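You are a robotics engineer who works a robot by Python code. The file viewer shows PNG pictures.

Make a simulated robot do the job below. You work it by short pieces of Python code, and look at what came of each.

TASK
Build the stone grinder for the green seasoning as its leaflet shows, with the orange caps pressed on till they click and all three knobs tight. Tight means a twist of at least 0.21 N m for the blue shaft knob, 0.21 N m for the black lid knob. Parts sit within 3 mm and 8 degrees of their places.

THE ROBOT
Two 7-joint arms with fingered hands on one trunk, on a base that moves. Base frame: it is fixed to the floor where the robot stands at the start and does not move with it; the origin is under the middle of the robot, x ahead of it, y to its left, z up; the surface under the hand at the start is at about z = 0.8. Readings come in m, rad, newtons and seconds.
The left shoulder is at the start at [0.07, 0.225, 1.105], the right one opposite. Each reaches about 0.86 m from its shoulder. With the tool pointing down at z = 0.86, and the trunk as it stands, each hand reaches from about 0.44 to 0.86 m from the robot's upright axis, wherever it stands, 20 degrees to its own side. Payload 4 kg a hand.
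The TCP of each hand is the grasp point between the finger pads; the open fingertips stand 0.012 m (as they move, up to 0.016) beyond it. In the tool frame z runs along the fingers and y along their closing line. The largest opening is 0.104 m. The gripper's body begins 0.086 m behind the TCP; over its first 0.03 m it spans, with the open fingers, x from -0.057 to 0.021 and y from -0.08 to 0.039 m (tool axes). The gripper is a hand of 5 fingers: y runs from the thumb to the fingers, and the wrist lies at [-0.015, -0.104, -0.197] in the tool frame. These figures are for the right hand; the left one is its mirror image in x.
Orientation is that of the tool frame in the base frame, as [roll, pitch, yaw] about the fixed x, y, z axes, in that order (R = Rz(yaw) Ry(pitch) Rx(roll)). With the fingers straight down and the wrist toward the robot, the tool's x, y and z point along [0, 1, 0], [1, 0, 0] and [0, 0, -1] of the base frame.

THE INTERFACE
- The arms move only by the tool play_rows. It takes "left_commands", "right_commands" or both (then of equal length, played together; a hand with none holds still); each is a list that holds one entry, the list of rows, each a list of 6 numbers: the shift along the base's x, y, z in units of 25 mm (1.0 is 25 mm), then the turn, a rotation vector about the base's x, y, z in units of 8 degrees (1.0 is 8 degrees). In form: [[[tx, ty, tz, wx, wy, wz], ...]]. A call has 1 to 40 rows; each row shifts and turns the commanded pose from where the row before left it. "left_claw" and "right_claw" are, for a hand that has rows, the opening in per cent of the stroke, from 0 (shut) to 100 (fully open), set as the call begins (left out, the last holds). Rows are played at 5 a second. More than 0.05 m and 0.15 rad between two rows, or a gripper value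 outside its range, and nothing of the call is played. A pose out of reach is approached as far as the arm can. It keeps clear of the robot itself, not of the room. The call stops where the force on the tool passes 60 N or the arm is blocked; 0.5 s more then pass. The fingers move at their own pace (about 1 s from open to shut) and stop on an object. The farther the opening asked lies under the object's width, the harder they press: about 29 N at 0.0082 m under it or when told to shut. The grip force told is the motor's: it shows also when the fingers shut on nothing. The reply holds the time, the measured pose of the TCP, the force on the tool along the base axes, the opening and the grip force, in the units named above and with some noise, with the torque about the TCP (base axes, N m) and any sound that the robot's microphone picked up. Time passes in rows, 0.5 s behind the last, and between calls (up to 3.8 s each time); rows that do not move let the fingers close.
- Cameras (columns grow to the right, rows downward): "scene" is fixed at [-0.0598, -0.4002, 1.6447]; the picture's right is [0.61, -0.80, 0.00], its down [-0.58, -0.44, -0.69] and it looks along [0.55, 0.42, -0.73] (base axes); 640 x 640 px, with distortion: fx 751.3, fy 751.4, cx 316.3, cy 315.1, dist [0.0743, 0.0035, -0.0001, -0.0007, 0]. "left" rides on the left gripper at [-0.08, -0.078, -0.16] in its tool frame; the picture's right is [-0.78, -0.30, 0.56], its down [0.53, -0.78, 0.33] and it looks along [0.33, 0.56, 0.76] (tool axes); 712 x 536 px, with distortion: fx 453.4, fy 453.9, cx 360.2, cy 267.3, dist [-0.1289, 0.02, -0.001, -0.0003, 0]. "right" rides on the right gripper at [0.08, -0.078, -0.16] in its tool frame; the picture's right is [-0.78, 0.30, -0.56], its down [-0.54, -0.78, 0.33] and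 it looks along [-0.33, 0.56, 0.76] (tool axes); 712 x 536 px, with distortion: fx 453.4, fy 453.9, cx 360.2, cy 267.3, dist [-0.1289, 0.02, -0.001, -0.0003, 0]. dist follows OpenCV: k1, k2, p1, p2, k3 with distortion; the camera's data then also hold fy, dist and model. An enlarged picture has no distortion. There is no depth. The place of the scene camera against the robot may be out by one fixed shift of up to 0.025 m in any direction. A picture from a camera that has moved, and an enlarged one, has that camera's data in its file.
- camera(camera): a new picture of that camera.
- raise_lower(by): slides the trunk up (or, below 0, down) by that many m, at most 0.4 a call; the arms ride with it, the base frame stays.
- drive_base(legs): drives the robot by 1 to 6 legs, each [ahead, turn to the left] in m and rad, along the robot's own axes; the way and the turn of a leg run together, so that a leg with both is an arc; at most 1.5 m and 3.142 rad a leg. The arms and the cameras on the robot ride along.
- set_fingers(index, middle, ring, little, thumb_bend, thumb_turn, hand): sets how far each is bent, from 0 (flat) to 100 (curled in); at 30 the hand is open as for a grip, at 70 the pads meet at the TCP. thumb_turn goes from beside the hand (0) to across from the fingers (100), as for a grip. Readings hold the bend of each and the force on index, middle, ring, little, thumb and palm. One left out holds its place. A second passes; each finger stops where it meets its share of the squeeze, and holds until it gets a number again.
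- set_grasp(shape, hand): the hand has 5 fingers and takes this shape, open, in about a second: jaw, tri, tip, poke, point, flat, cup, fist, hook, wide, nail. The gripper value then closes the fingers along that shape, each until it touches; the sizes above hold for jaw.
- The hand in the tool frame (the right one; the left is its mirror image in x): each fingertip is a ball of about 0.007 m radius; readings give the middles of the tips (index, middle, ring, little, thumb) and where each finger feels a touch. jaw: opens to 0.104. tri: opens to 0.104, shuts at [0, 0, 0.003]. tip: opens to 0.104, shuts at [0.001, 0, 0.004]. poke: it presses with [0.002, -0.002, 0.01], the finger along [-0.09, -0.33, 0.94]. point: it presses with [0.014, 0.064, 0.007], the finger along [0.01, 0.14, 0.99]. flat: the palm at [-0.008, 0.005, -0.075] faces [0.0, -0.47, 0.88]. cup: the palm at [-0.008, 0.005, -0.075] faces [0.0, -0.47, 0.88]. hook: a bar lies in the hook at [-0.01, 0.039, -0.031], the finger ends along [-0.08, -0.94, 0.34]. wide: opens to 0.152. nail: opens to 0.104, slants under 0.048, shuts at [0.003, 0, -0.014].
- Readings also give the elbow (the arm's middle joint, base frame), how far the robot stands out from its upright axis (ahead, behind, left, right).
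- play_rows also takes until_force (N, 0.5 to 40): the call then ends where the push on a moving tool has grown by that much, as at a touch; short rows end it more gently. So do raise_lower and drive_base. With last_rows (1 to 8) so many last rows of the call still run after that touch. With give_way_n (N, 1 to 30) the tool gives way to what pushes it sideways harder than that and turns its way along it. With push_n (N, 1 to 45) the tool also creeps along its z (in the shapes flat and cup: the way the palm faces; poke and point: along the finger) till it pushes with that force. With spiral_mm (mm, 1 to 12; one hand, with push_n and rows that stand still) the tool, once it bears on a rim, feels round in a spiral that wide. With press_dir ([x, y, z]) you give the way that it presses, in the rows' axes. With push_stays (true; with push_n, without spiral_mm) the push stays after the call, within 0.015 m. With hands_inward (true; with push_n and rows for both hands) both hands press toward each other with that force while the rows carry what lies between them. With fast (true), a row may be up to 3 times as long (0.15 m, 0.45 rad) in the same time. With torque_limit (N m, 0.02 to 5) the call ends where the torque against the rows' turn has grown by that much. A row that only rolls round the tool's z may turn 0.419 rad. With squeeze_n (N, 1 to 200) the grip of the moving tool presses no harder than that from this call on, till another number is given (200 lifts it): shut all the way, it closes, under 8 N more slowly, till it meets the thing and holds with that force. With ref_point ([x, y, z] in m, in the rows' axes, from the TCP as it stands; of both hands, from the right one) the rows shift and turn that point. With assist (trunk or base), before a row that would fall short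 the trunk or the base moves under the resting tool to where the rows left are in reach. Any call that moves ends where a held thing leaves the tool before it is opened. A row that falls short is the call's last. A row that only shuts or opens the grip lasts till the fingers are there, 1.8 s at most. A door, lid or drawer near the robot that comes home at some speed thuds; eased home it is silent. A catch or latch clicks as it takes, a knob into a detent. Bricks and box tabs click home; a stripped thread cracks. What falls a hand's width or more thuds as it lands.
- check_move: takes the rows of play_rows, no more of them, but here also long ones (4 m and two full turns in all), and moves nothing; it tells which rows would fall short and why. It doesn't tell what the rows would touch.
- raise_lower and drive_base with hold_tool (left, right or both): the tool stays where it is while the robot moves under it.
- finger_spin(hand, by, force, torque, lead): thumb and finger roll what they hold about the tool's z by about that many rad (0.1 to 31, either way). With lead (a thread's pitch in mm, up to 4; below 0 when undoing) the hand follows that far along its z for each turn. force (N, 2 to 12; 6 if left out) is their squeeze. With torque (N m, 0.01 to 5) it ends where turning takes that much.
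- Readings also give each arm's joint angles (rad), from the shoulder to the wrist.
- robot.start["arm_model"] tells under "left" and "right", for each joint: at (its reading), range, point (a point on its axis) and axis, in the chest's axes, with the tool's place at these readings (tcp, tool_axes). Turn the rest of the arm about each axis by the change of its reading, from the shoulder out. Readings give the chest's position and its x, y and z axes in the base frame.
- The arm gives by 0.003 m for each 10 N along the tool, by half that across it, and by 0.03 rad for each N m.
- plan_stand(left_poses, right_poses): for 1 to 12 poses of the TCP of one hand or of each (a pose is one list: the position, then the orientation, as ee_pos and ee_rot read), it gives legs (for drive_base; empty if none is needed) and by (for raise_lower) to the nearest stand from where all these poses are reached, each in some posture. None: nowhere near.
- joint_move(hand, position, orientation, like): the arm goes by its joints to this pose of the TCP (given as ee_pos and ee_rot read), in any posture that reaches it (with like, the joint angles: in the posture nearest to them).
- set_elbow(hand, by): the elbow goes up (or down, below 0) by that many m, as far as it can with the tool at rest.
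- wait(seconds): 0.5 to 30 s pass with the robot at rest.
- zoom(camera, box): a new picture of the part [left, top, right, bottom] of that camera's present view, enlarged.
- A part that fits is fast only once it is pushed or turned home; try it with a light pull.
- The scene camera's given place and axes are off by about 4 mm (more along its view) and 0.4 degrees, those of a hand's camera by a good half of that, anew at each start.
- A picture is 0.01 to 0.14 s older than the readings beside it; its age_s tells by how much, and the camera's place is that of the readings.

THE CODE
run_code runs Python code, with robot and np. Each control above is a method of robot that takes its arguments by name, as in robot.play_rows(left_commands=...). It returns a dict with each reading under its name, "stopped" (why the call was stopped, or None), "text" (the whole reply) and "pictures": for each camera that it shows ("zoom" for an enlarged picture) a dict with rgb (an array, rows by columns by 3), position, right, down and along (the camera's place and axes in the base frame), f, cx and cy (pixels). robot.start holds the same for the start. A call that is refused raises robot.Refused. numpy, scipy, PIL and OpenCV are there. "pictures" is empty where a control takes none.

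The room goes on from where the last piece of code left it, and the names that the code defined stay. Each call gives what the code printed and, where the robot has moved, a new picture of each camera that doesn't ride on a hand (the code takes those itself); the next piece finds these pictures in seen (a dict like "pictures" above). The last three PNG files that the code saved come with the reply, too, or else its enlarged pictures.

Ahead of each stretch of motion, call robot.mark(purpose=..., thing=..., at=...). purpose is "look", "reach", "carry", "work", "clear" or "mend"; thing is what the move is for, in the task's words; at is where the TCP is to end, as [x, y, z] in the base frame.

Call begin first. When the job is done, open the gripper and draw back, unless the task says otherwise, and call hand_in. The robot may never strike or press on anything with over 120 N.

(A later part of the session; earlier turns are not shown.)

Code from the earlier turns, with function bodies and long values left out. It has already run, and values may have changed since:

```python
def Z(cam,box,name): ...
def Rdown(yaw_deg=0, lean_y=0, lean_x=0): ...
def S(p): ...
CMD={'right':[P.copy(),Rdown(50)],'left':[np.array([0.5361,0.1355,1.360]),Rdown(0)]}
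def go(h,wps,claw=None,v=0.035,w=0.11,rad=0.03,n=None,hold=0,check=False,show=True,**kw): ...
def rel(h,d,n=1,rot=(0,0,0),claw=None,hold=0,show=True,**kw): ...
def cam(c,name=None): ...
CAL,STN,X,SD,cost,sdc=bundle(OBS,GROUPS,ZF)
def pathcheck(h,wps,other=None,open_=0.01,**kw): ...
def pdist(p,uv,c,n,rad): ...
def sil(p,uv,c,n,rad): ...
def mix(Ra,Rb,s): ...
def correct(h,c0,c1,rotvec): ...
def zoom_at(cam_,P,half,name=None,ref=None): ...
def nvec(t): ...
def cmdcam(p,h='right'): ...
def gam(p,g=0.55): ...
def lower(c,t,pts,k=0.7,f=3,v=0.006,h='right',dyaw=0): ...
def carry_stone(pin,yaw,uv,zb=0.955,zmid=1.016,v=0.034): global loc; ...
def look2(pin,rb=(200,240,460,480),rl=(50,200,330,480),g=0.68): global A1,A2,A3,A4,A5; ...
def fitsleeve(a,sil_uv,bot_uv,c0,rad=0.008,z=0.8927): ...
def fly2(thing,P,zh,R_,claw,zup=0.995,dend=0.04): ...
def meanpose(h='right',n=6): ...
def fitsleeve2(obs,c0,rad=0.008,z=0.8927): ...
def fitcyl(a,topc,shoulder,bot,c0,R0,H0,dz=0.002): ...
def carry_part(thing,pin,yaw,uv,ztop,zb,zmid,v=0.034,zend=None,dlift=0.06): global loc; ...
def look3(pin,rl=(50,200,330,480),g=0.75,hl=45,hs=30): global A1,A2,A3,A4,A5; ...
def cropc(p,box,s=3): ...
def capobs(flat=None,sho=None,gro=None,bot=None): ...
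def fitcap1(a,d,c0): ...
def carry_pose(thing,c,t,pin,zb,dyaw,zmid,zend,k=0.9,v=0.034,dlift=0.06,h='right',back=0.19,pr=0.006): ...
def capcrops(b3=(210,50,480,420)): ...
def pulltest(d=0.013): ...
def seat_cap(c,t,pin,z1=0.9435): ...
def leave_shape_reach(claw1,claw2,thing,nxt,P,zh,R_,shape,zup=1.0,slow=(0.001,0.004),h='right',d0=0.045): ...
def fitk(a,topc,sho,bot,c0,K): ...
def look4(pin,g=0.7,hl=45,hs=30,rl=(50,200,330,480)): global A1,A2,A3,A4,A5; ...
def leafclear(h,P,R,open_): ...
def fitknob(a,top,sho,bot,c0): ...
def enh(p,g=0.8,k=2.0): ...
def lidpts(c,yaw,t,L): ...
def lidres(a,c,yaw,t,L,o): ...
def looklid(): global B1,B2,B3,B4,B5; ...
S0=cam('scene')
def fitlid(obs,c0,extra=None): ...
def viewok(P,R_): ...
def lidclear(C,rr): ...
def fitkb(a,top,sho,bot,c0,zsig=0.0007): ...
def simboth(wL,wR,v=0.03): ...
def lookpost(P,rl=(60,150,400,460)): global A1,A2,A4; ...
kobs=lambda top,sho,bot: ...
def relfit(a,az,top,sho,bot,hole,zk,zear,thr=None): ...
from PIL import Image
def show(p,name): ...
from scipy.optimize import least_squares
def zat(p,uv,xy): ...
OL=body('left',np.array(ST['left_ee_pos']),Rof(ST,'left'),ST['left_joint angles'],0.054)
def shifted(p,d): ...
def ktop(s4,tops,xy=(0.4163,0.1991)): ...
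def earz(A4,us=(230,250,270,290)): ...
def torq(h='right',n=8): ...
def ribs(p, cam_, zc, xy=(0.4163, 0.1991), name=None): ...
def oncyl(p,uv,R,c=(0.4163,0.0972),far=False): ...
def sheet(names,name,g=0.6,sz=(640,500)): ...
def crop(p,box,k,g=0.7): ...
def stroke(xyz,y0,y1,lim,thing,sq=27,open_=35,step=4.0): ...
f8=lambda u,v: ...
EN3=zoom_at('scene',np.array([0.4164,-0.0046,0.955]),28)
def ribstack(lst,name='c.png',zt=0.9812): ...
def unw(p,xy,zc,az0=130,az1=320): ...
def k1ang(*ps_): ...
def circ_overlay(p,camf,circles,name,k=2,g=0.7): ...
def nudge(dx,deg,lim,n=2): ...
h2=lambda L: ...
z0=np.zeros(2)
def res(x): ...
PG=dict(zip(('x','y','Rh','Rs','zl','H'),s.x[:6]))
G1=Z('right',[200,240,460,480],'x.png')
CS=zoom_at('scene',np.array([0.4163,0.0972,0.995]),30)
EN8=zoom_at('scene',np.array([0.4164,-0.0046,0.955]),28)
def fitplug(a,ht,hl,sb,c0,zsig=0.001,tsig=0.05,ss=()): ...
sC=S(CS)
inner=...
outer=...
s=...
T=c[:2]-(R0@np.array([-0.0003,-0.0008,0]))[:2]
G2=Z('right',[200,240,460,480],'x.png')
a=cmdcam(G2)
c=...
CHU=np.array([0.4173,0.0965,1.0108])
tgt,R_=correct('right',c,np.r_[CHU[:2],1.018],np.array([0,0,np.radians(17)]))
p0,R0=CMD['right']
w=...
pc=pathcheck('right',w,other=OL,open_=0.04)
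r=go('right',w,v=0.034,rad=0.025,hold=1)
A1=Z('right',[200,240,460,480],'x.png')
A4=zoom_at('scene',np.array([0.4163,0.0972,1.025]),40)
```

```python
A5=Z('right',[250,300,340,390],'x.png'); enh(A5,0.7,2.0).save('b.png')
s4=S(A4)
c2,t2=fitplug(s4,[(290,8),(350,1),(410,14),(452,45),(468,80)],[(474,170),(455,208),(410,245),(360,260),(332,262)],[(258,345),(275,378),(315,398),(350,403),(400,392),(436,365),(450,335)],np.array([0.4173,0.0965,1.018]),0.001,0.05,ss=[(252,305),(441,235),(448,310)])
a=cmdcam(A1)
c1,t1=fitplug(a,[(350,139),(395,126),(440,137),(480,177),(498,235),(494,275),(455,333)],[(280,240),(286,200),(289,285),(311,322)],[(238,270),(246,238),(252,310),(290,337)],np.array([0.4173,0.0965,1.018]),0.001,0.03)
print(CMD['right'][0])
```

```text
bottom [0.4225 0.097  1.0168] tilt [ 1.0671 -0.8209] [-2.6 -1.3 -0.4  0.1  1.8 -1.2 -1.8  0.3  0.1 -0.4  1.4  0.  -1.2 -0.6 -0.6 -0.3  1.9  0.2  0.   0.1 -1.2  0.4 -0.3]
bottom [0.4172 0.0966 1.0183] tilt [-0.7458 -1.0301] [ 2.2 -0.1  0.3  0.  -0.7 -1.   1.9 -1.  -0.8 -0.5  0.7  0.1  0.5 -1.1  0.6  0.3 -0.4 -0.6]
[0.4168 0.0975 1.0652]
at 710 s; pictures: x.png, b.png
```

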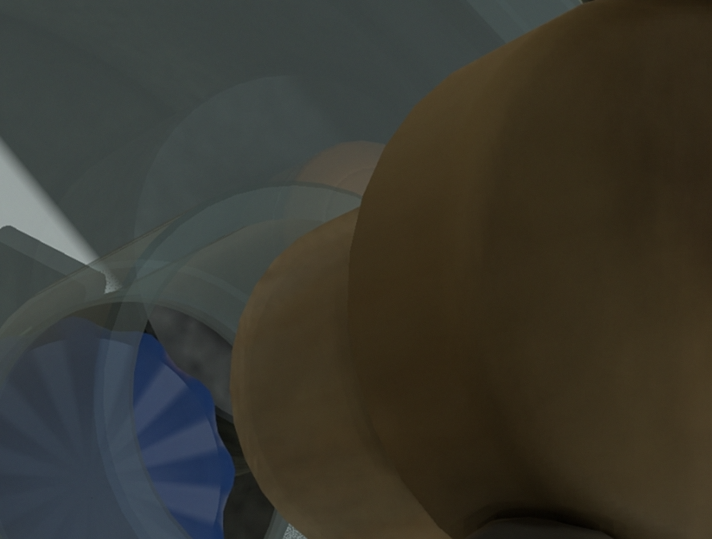

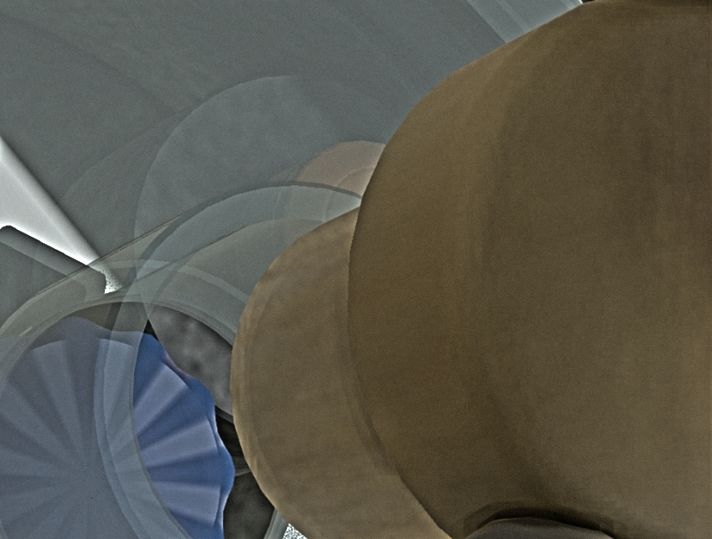

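```python
a5=cmdcam(A5)
ci=[(133,410),(138,350),(160,300),(200,252),(250,223),(300,217),(140,470),(165,520)]
co=[(95,420),(104,350),(135,280),(180,222),(240,190),(300,183),(350,194),(103,490),(125,535)]
sb5=[(230,385),(237,330),(260,280),(290,246),(240,455),(270,505),(295,528)]
hl5=[(349,280),(350,340),(365,410),(395,470),(440,528),(362,195)]
si=[(236,390),(250,425),(290,450),(340,457),(395,443),(430,412),(440,385)]
so=[(215,395),(228,430),(275,462),(340,474),(410,457),(450,420),(462,385),(228,352)]
D_=dict(ht=[(290,8),(350,1),(410,14),(452,45),(468,80)],hl=[(474,170),(455,208),(410,245),(360,260),(332,262)],sb=[(258,345),(275,378),(315,398),(350,403),(400,392),(436,365),(450,335)],ss=[(252,305),(441,235),(448,310)])
H_=dict(ht=[(350,139),(395,126),(440,137),(480,177),(498,235),(494,275),(455,333)],hl=[(280,240),(286,200),(289,285),(311,322)])
def res(x):
    c=x[:3];t=x[3:5];n=nvec(t);d=x[5:8];ch=x[8:11]; A=shifted(a,d);A5_=shifted(a5,d)
    o=[pdist(s4,D_['ht'],c+n*(PG['H']-0.0007),t,PG['Rh']-0.0007)/2,pdist(s4,D_['hl'],c+n*PG['zl'],t,PG['Rh'])/2,pdist(s4,D_['sb'],c+n*0.0004,t,PG['Rs']-0.0004)/1.5,sil(s4,D_['ss'],c,n,PG['Rs']),
       pdist(s4,si,ch,z0,0.0156)/2,pdist(s4,so,ch,z0,0.0190)/2,
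       pdist(A,H_['ht'],c+n*(PG['H']-0.0007),t,PG['Rh']-0.0007)/1.5,pdist(A,H_['hl'],c+n*PG['zl'],t,PG['Rh'])/1.5,pdist(A5_,sb5,c+n*0.0004,t,PG['Rs']-0.0004)/2,pdist(A5_,hl5,c+n*PG['zl'],t,PG['Rh'])/3,
       pdist(A5_,ci,ch,z0,0.0156)/3,pdist(A5_,co,ch,z0,0.0190)/3,d/0.003,[(ch[2]-1.0108)/0.0005]]
    return np.concatenate(o)
s=least_squares(res,np.r_[0.42,0.096,1.018,0,0,0,0,0,CHU],x_scale=0.001)
print('plug',s.x[:3].round(4),'tilt',np.degrees(s.x[3:5]).round(2),'d',s.x[5:8].round(4),'chute',s.x[8:].round(4)); print(s.fun.round(1))
cP,tP,dP,chP=s.x[:3],s.x[3:5],s.x[5:8],s.x[8:]
```

```text
plug [0.4205 0.0948 1.0191] tilt [ 0.34 -0.61] d [ 0.0041 -0.0026  0.    ] chute [0.418  0.0968 1.0105]
[-2.5 -1.5 -0.9 -0.1  1.9 -0.6 -0.5  1.3  1.   0.5  1.8 -0.4 -1.9 -1.3 -1.4 -1.3  1.   0.2 -0.2 -0.4  0.4 -0.5 -0.5  0.2  0.4 -0.2 -0.1 -0.3 -0.7
 -0.9  0.9  1.8  0.4 -0.1  1.1  3.4  0.2  0.1 -0.3 -1.1 -1.7  0.5 -0.6 -0.4 -0.4  0.4 -1.3 -1.2 -0.8  0.1  0.8  0.8  0.3 -1.  -0.4  0.3 -0.1 -0.1
 -0.1 -0.4  0.  -0.2  0.7  2.   2.1  1.3  1.6 -0.6 -2.1 -2.8 -0.5  0.5  0.9  0.6  1.9  2.   1.4 -0.9  0.  -0.7]
at 710 s; pictures: none, as the robot has not moved
```

```python
r=lower(cP,tP,[(chP[0],chP[1],1.0135)],k=0.5,f=2.5,v=0.003)
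A5=Z('right',[250,300,340,390],'x.png'); A4=zoom_at('scene',np.array([0.4163,0.0972,1.025]),40)
enh(A5,0.7,2.0).save('b.png'); enh(A4,0.8,1.2).save('c.png')
```

```text
t 711.4 stopped: None
 right pos [0.4159, 0.0985, 1.0598] rot [-3.131, 0.0, 2.012] F [0.8, -0.3, -0.1] T [-0.03, 0.0, 0.04] w 0.0347 gf 8.7 ff [4.1, 3.9, 0.1, 0.1, 7.8, 0.1] q [ 1.22  0.19 -1.41  1.84  0.69 -1.48  1.13] elbow [0.3175, -0.268, 1.2101]
 {'right_touch': [[0.0069, 0.0189, 0.0043], [-0.0068, 0.0199, 0.0038], None, None, [-0.0011, -0.0214, 0.0032]], "right joints allow a turn about the tool's z of": [1.92, -2.967]}
part bottom now about 1.0135
at 711 s; pictures: scene, x.png, b.png, c.png
```

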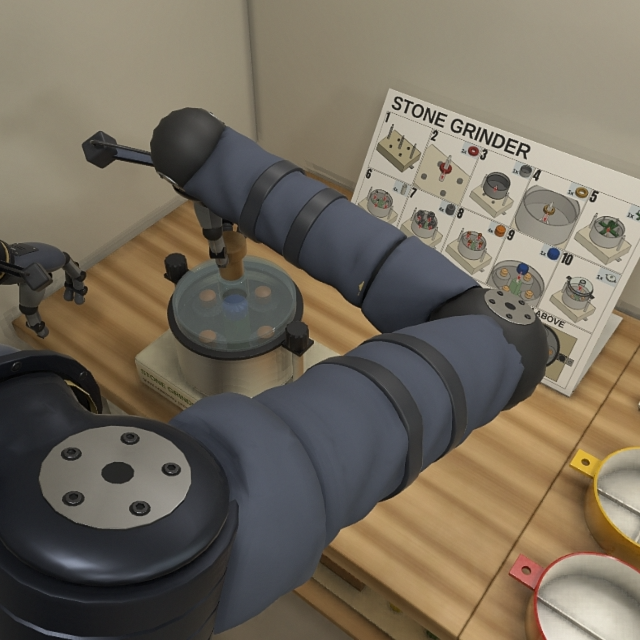

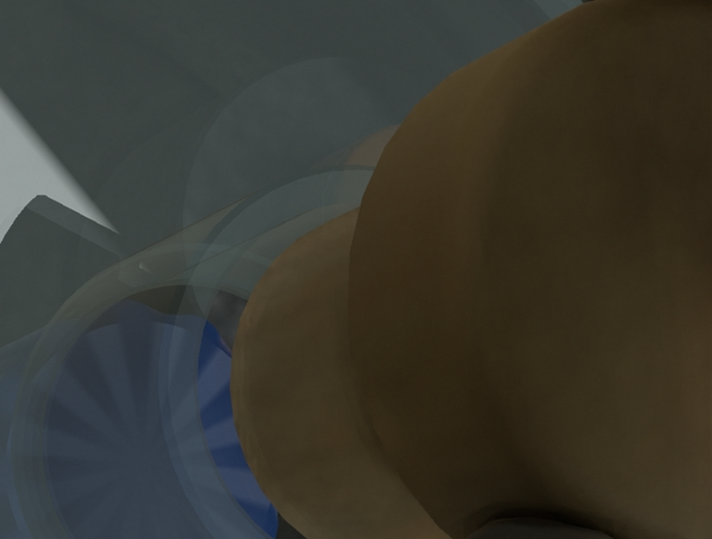

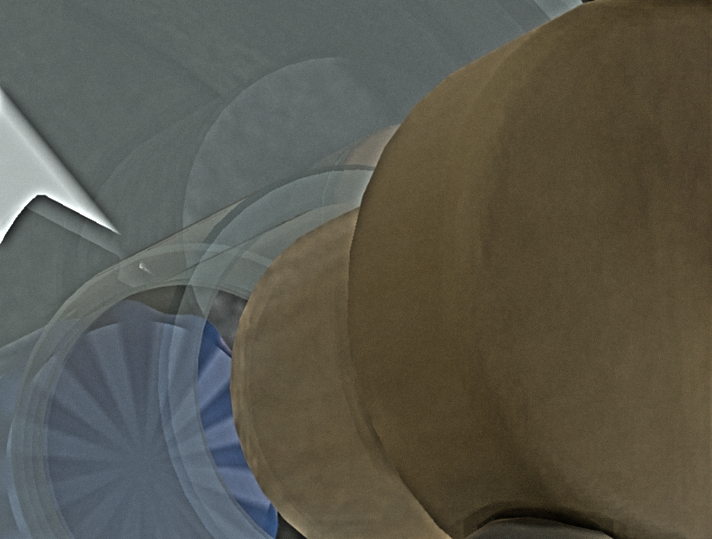

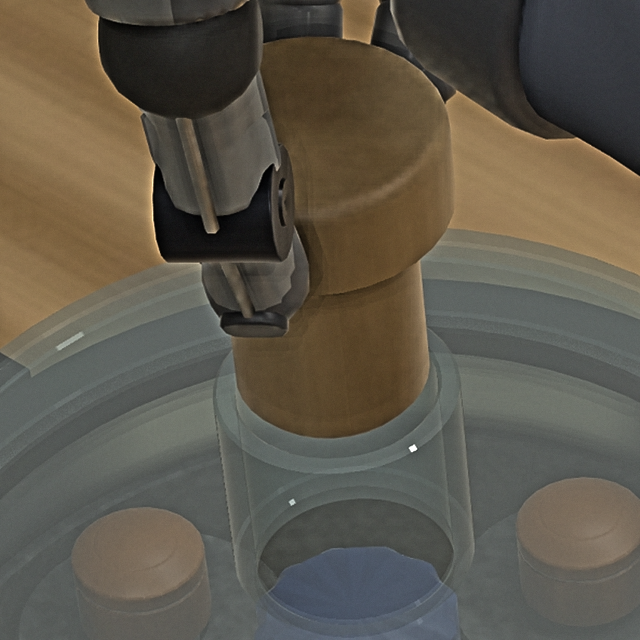

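```python
c=np.array([chP[0]-0.0003,chP[1]+0.0002,1.0135])
r=lower(c,tP*0,[(chP[0],chP[1],1.007),(chP[0],chP[1],0.972)],k=0,f=3,v=0.005)
A1=Z('right',[200,240,460,480],'x.png'); A4=zoom_at('scene',np.array([0.4163,0.0972,1.005]),40)
enh(A1,0.8,1.2).save('a.png'); enh(A4,0.8,1.2).save('c.png')
```

```text
t 714.4 stopped: stopped in row 11 (right hand): the force on the tool changed by as much as was asked; the commanded pose now lies on the row's line, as far along as the tool got
 right pos [0.414, 0.0978, 1.0203] rot [-3.131, -0.002, 2.012] F [0.7, 0.6, 0.8] T [-0.04, 0.05, -0.01] w 0.0279 gf 8.7 ff [3.5, 4.0, 0.1, 0.1, 7.0, 0.1] q [ 1.16  0.19 -1.45  1.81  0.61 -1.42  1.14] elbow [0.311, -0.2684, 1.1885]
 {'right_touch': [[0.0076, 0.0189, 0.0037], [-0.0079, 0.0199, 0.0059], None, None, [-0.0003, -0.0196, 0.0034]], "right joints allow a turn about the tool's z of": [1.92, -2.793], 'stopped in row 11 (right hand)': "the force on the tool changed by as much as was asked; the commanded pose now lies on the row's line, as far along as the tool got"}
part bottom now about 0.9742
at 716 s; pictures: scene, x.png, a.png, c.png
```

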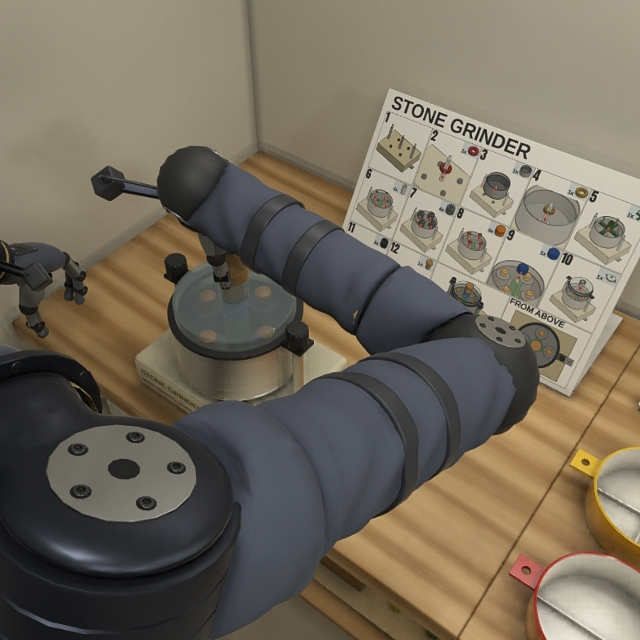

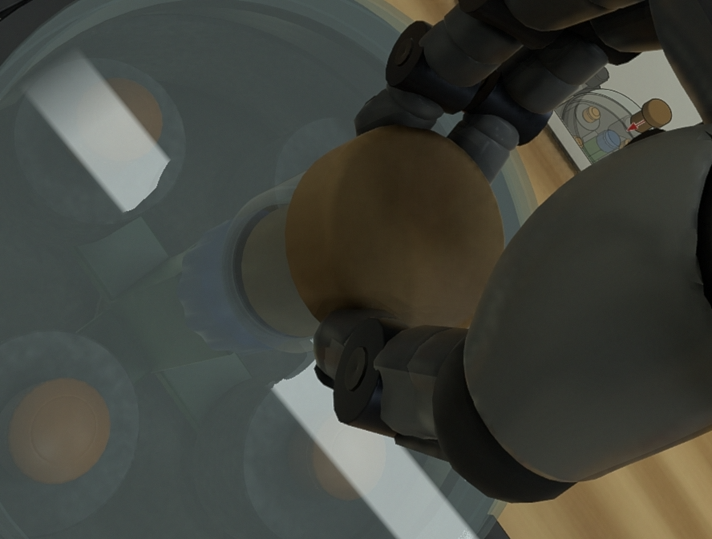

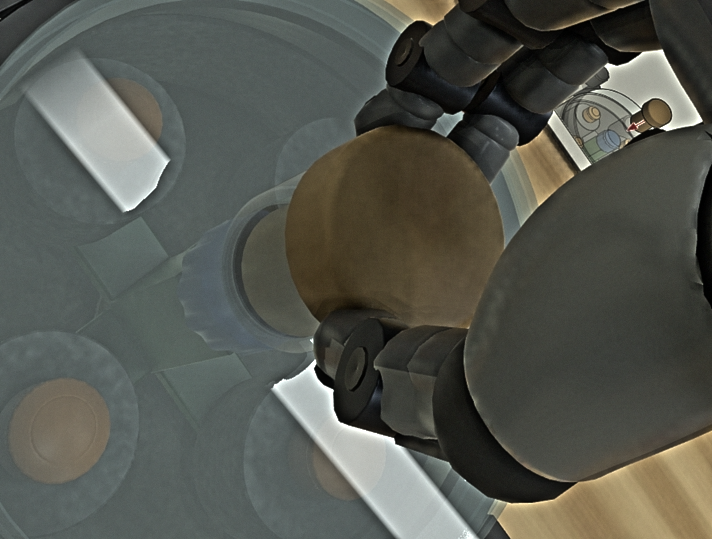

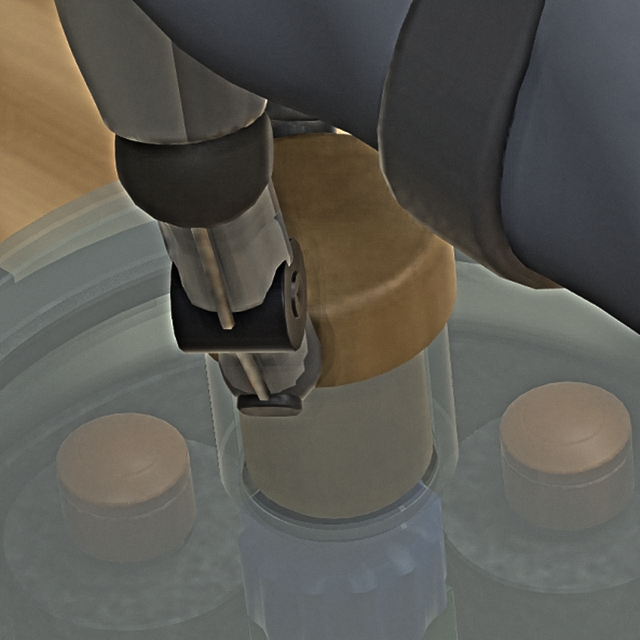

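```python
h='right'; p0,R0=CMD[h]
end=np.array([0.36,-0.22,1.05])
w=[(np.r_[p0[:2],1.062],None),(end,Rdown(10))]
pc=pathcheck(h,w,open_=0.06); print(pc); assert pc[0]['margin']>0.05 and pc[0]['err']>-0.002
robot.mark(purpose='clear',thing='wooden plug',at=end.tolist())
r=rel(h,[0,0,0],n=1,claw=62); print(r['right_fingertips'])
if r['right_grip_width']>0.05: r=go(h,w,v=0.03,rad=0.02,hold=1)
F1=zoom_at('scene',np.array([0.4163,0.0972,0.93]),115); Image.fromarray(gam(F1,0.75)).save('a.png')
F2=zoom_at('scene',np.array([0.4163,0.0972,1.005]),40); enh(F2,0.8,1.2).save('b.png')
```

```text
({'wall': 0.295, 'pL': 0.142, 'pR': 0.1, 'sh': 0.087, 'margin': 0.09, 'err': -0.0002}, array([ 1.04,  1.24, -1.31,  2.42,  0.71, -1.2 ,  1.11]), array([ 0.12 , -0.53 ,  1.264]), 13)
t 718.0 stopped: None
 right pos [0.4141, 0.0979, 1.0199] rot [-3.129, 0.0, 2.012] F [-0.1, 0.0, 0.0] T [-0.03, -0.01, 0.0] w 0.0637 gf 0.1 ff [0.1, 0.0, 0.0, 0.0, 0.1, 0.0] q [ 1.16  0.19 -1.45  1.81  0.61 -1.42  1.14] elbow [0.311, -0.2684, 1.1885]
 {'right_mean force': [0.08, -0.12, 0.32], "right joints allow a turn about the tool's z of": [1.92, -2.793]}
[[0.0092, 0.0386, 0.004], [-0.0097, 0.0392, 0.0042], [-0.0248, -0.0074, -0.0559], [-0.0371, -0.008, -0.0627], [0.0003, -0.0403, 0.0028]]
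t 721.5 stopped: None
 right pos [0.3635, -0.2199, 1.0515] rot [3.141, -0.001, 1.751] F [-0.2, -0.4, 0.3] T [0.0, 0.02, -0.02] w 0.0638 gf 0.1 ff [0.0, 0.1, 0.1, 0.1, 0.1, 0.0] q [ 1.02  1.23 -1.26  2.42  0.73 -1.22  1.09] elbow [0.1194, -0.5303, 1.2569]
 {"right joints allow a turn about the tool's z of": [1.745, -4.014]}
at 722 s; pictures: scene, a.png, b.png
```

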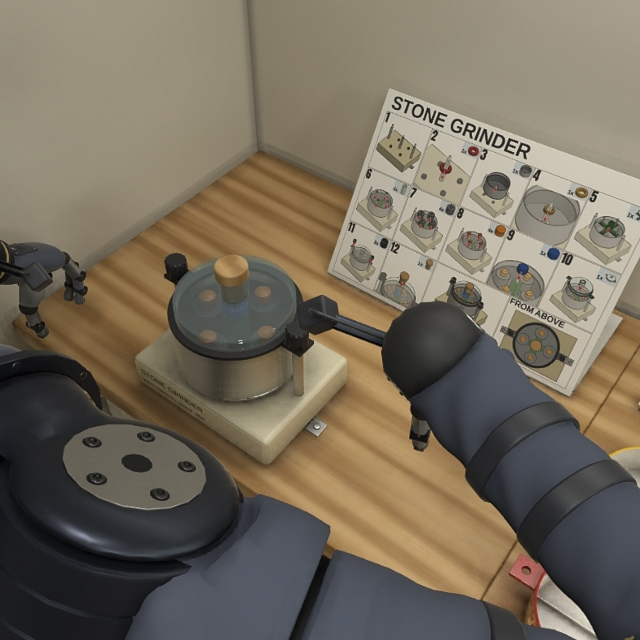

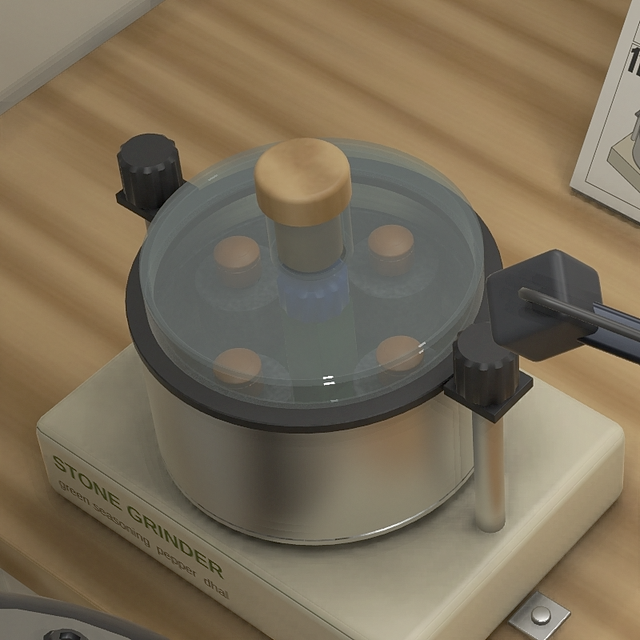

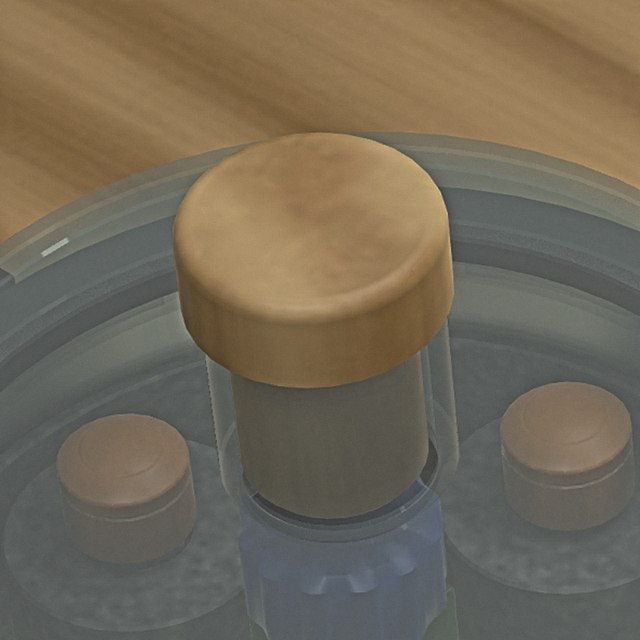

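```python
sF=S(F2)
hl=[(183,318),(205,352),(250,379),(310,388),(370,378),(420,350),(450,310)]
s=least_squares(lambda c: np.r_[pdist(sF,hl,c,z0,PG['Rh']),(c[:2]-CHU[:2])/0.0004],np.r_[CHU],x_scale=0.001); print('head underside',s.x.round(4),s.fun.round(1))
A4=zoom_at('scene',X['postL']-[0,0,0.003],28); print('far ear',earz(A4))
LF2=robot.zoom(camera='scene',box=[325,190,485,350])['pictures']['zoom']; Image.fromarray(gam(LF2,0.9)).save('a.png')
Sn=cam('scene'); Image.fromarray(np.hstack([np.asarray(S0['rgb']),np.asarray(Sn['rgb'])]).astype(np.uint8)).save('b.png')
Rn=cam('right'); Image.fromarray(gam(Rn,0.7)).save('c.png')
Image.fromarray(gam(LF2,0.9)).save('a.png')
```

```text
head underside [0.417  0.0968 1.0109] [ 0.1 -0.8  0.2  0.4  0.5 -0.5 -0.7 -0.8  0.8]
far ear [np.float64(0.9493), np.float64(0.9492), np.float64(0.9492), np.float64(0.9491)]
at 722 s; pictures: b.png, c.png, a.png
```

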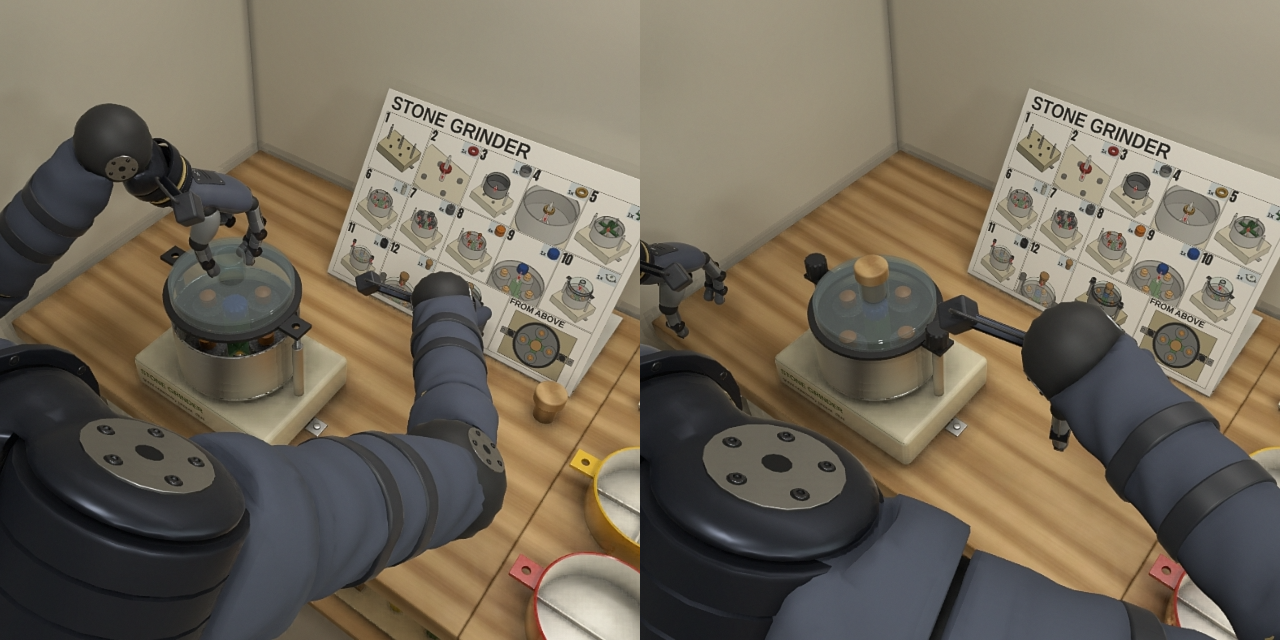

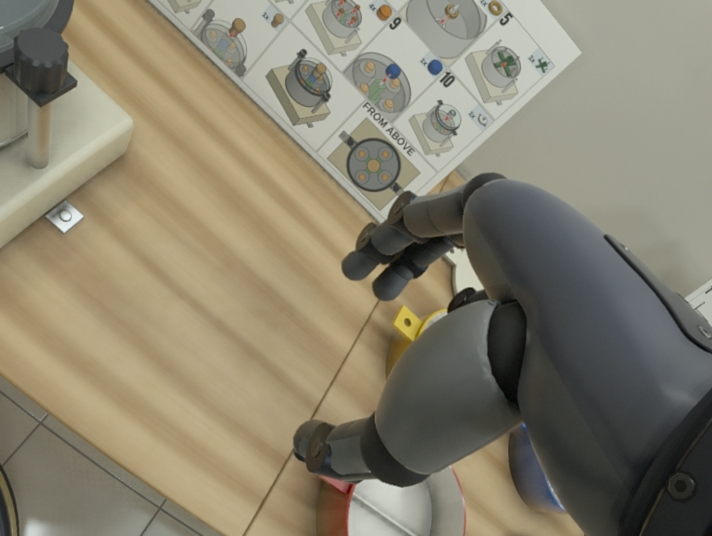

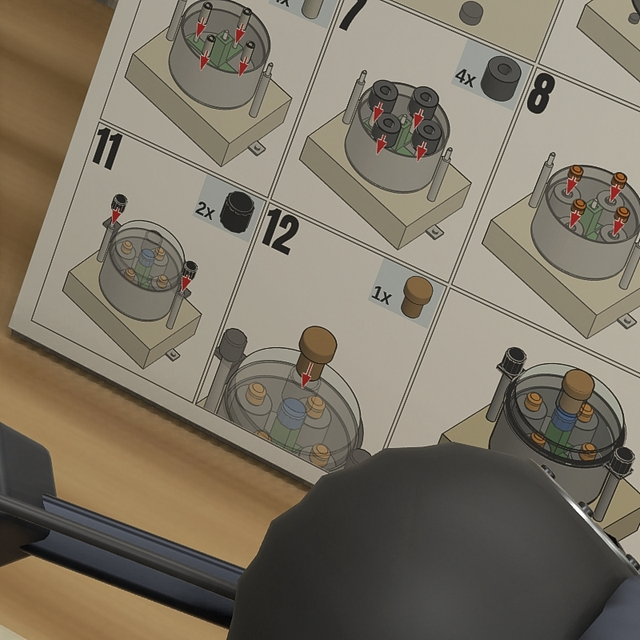

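```python
Image.fromarray(gam(A4,0.6)).save('a.png')
EN9=zoom_at('scene',np.array([0.4164,-0.0046,0.955]),28)
Image.fromarray(np.hstack([gam(EN3,0.55),gam(EN8,0.55),gam(EN9,0.55)])).save('b.png')
CS2=zoom_at('scene',np.array([0.4163,0.0972,0.995]),30)
Image.fromarray(np.hstack([gam(CS,0.7),gam(CS2,0.7)])).save('c.png')
```

```text
at 722 s; pictures: a.png, b.png, c.png
```

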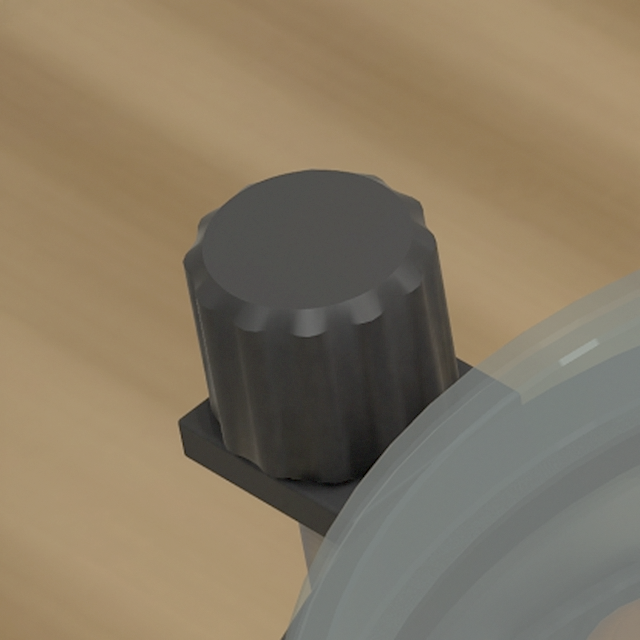

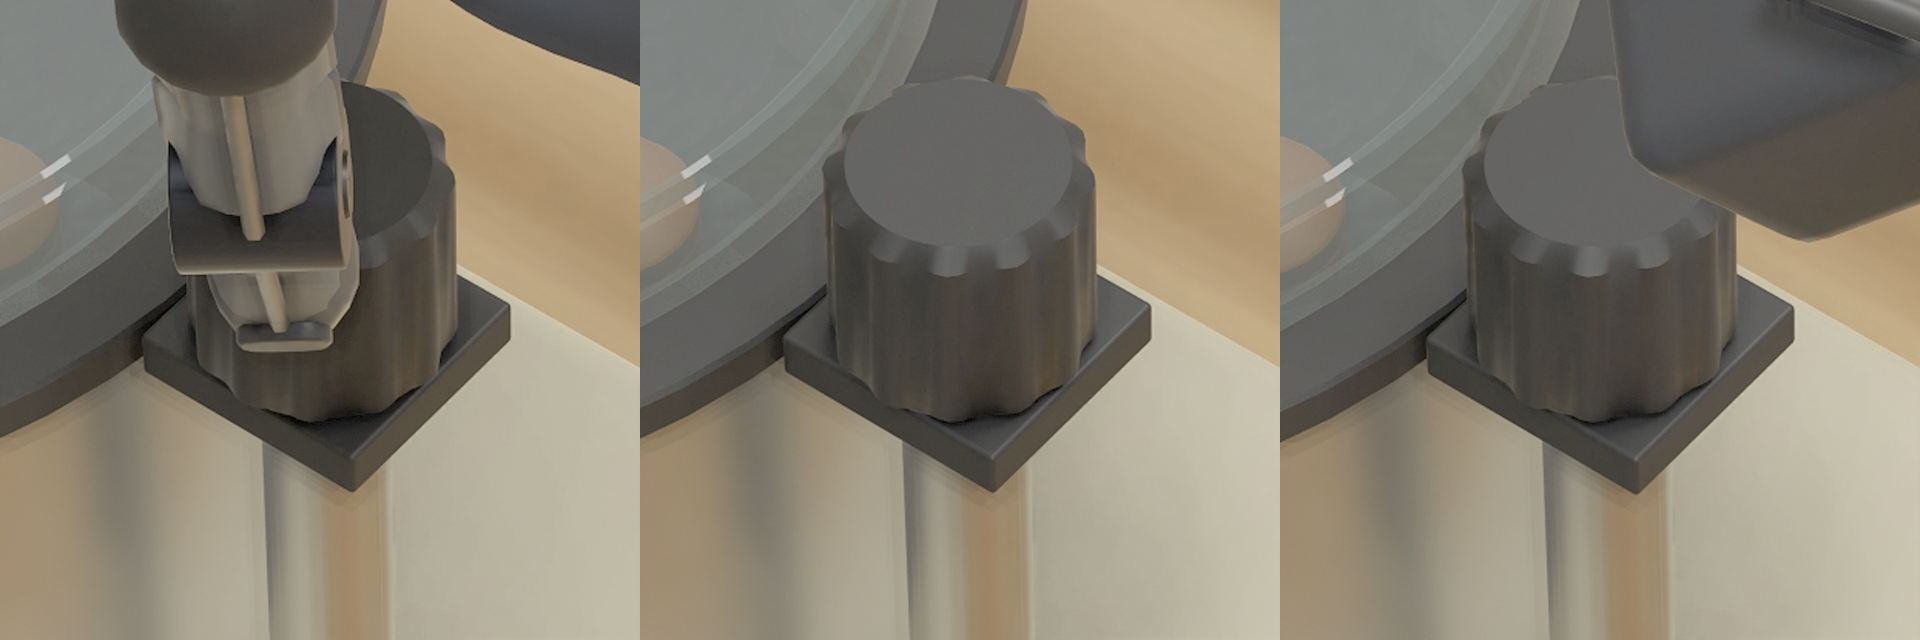

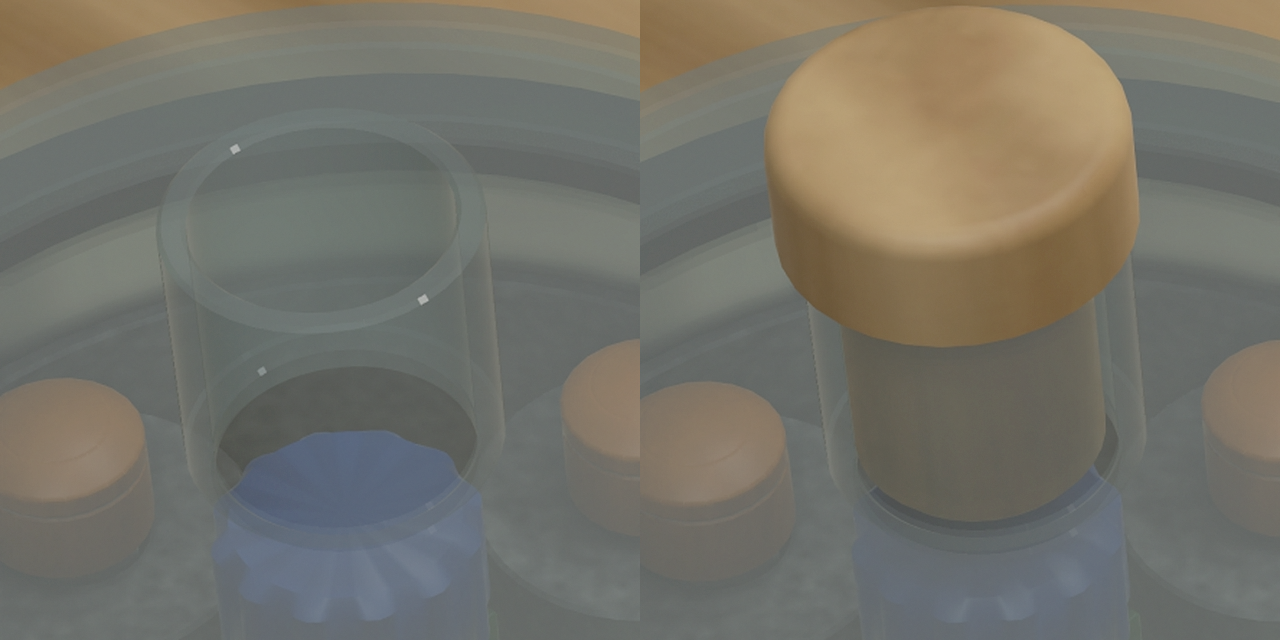

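Request:
hand_in()

```text
Handed in.
```

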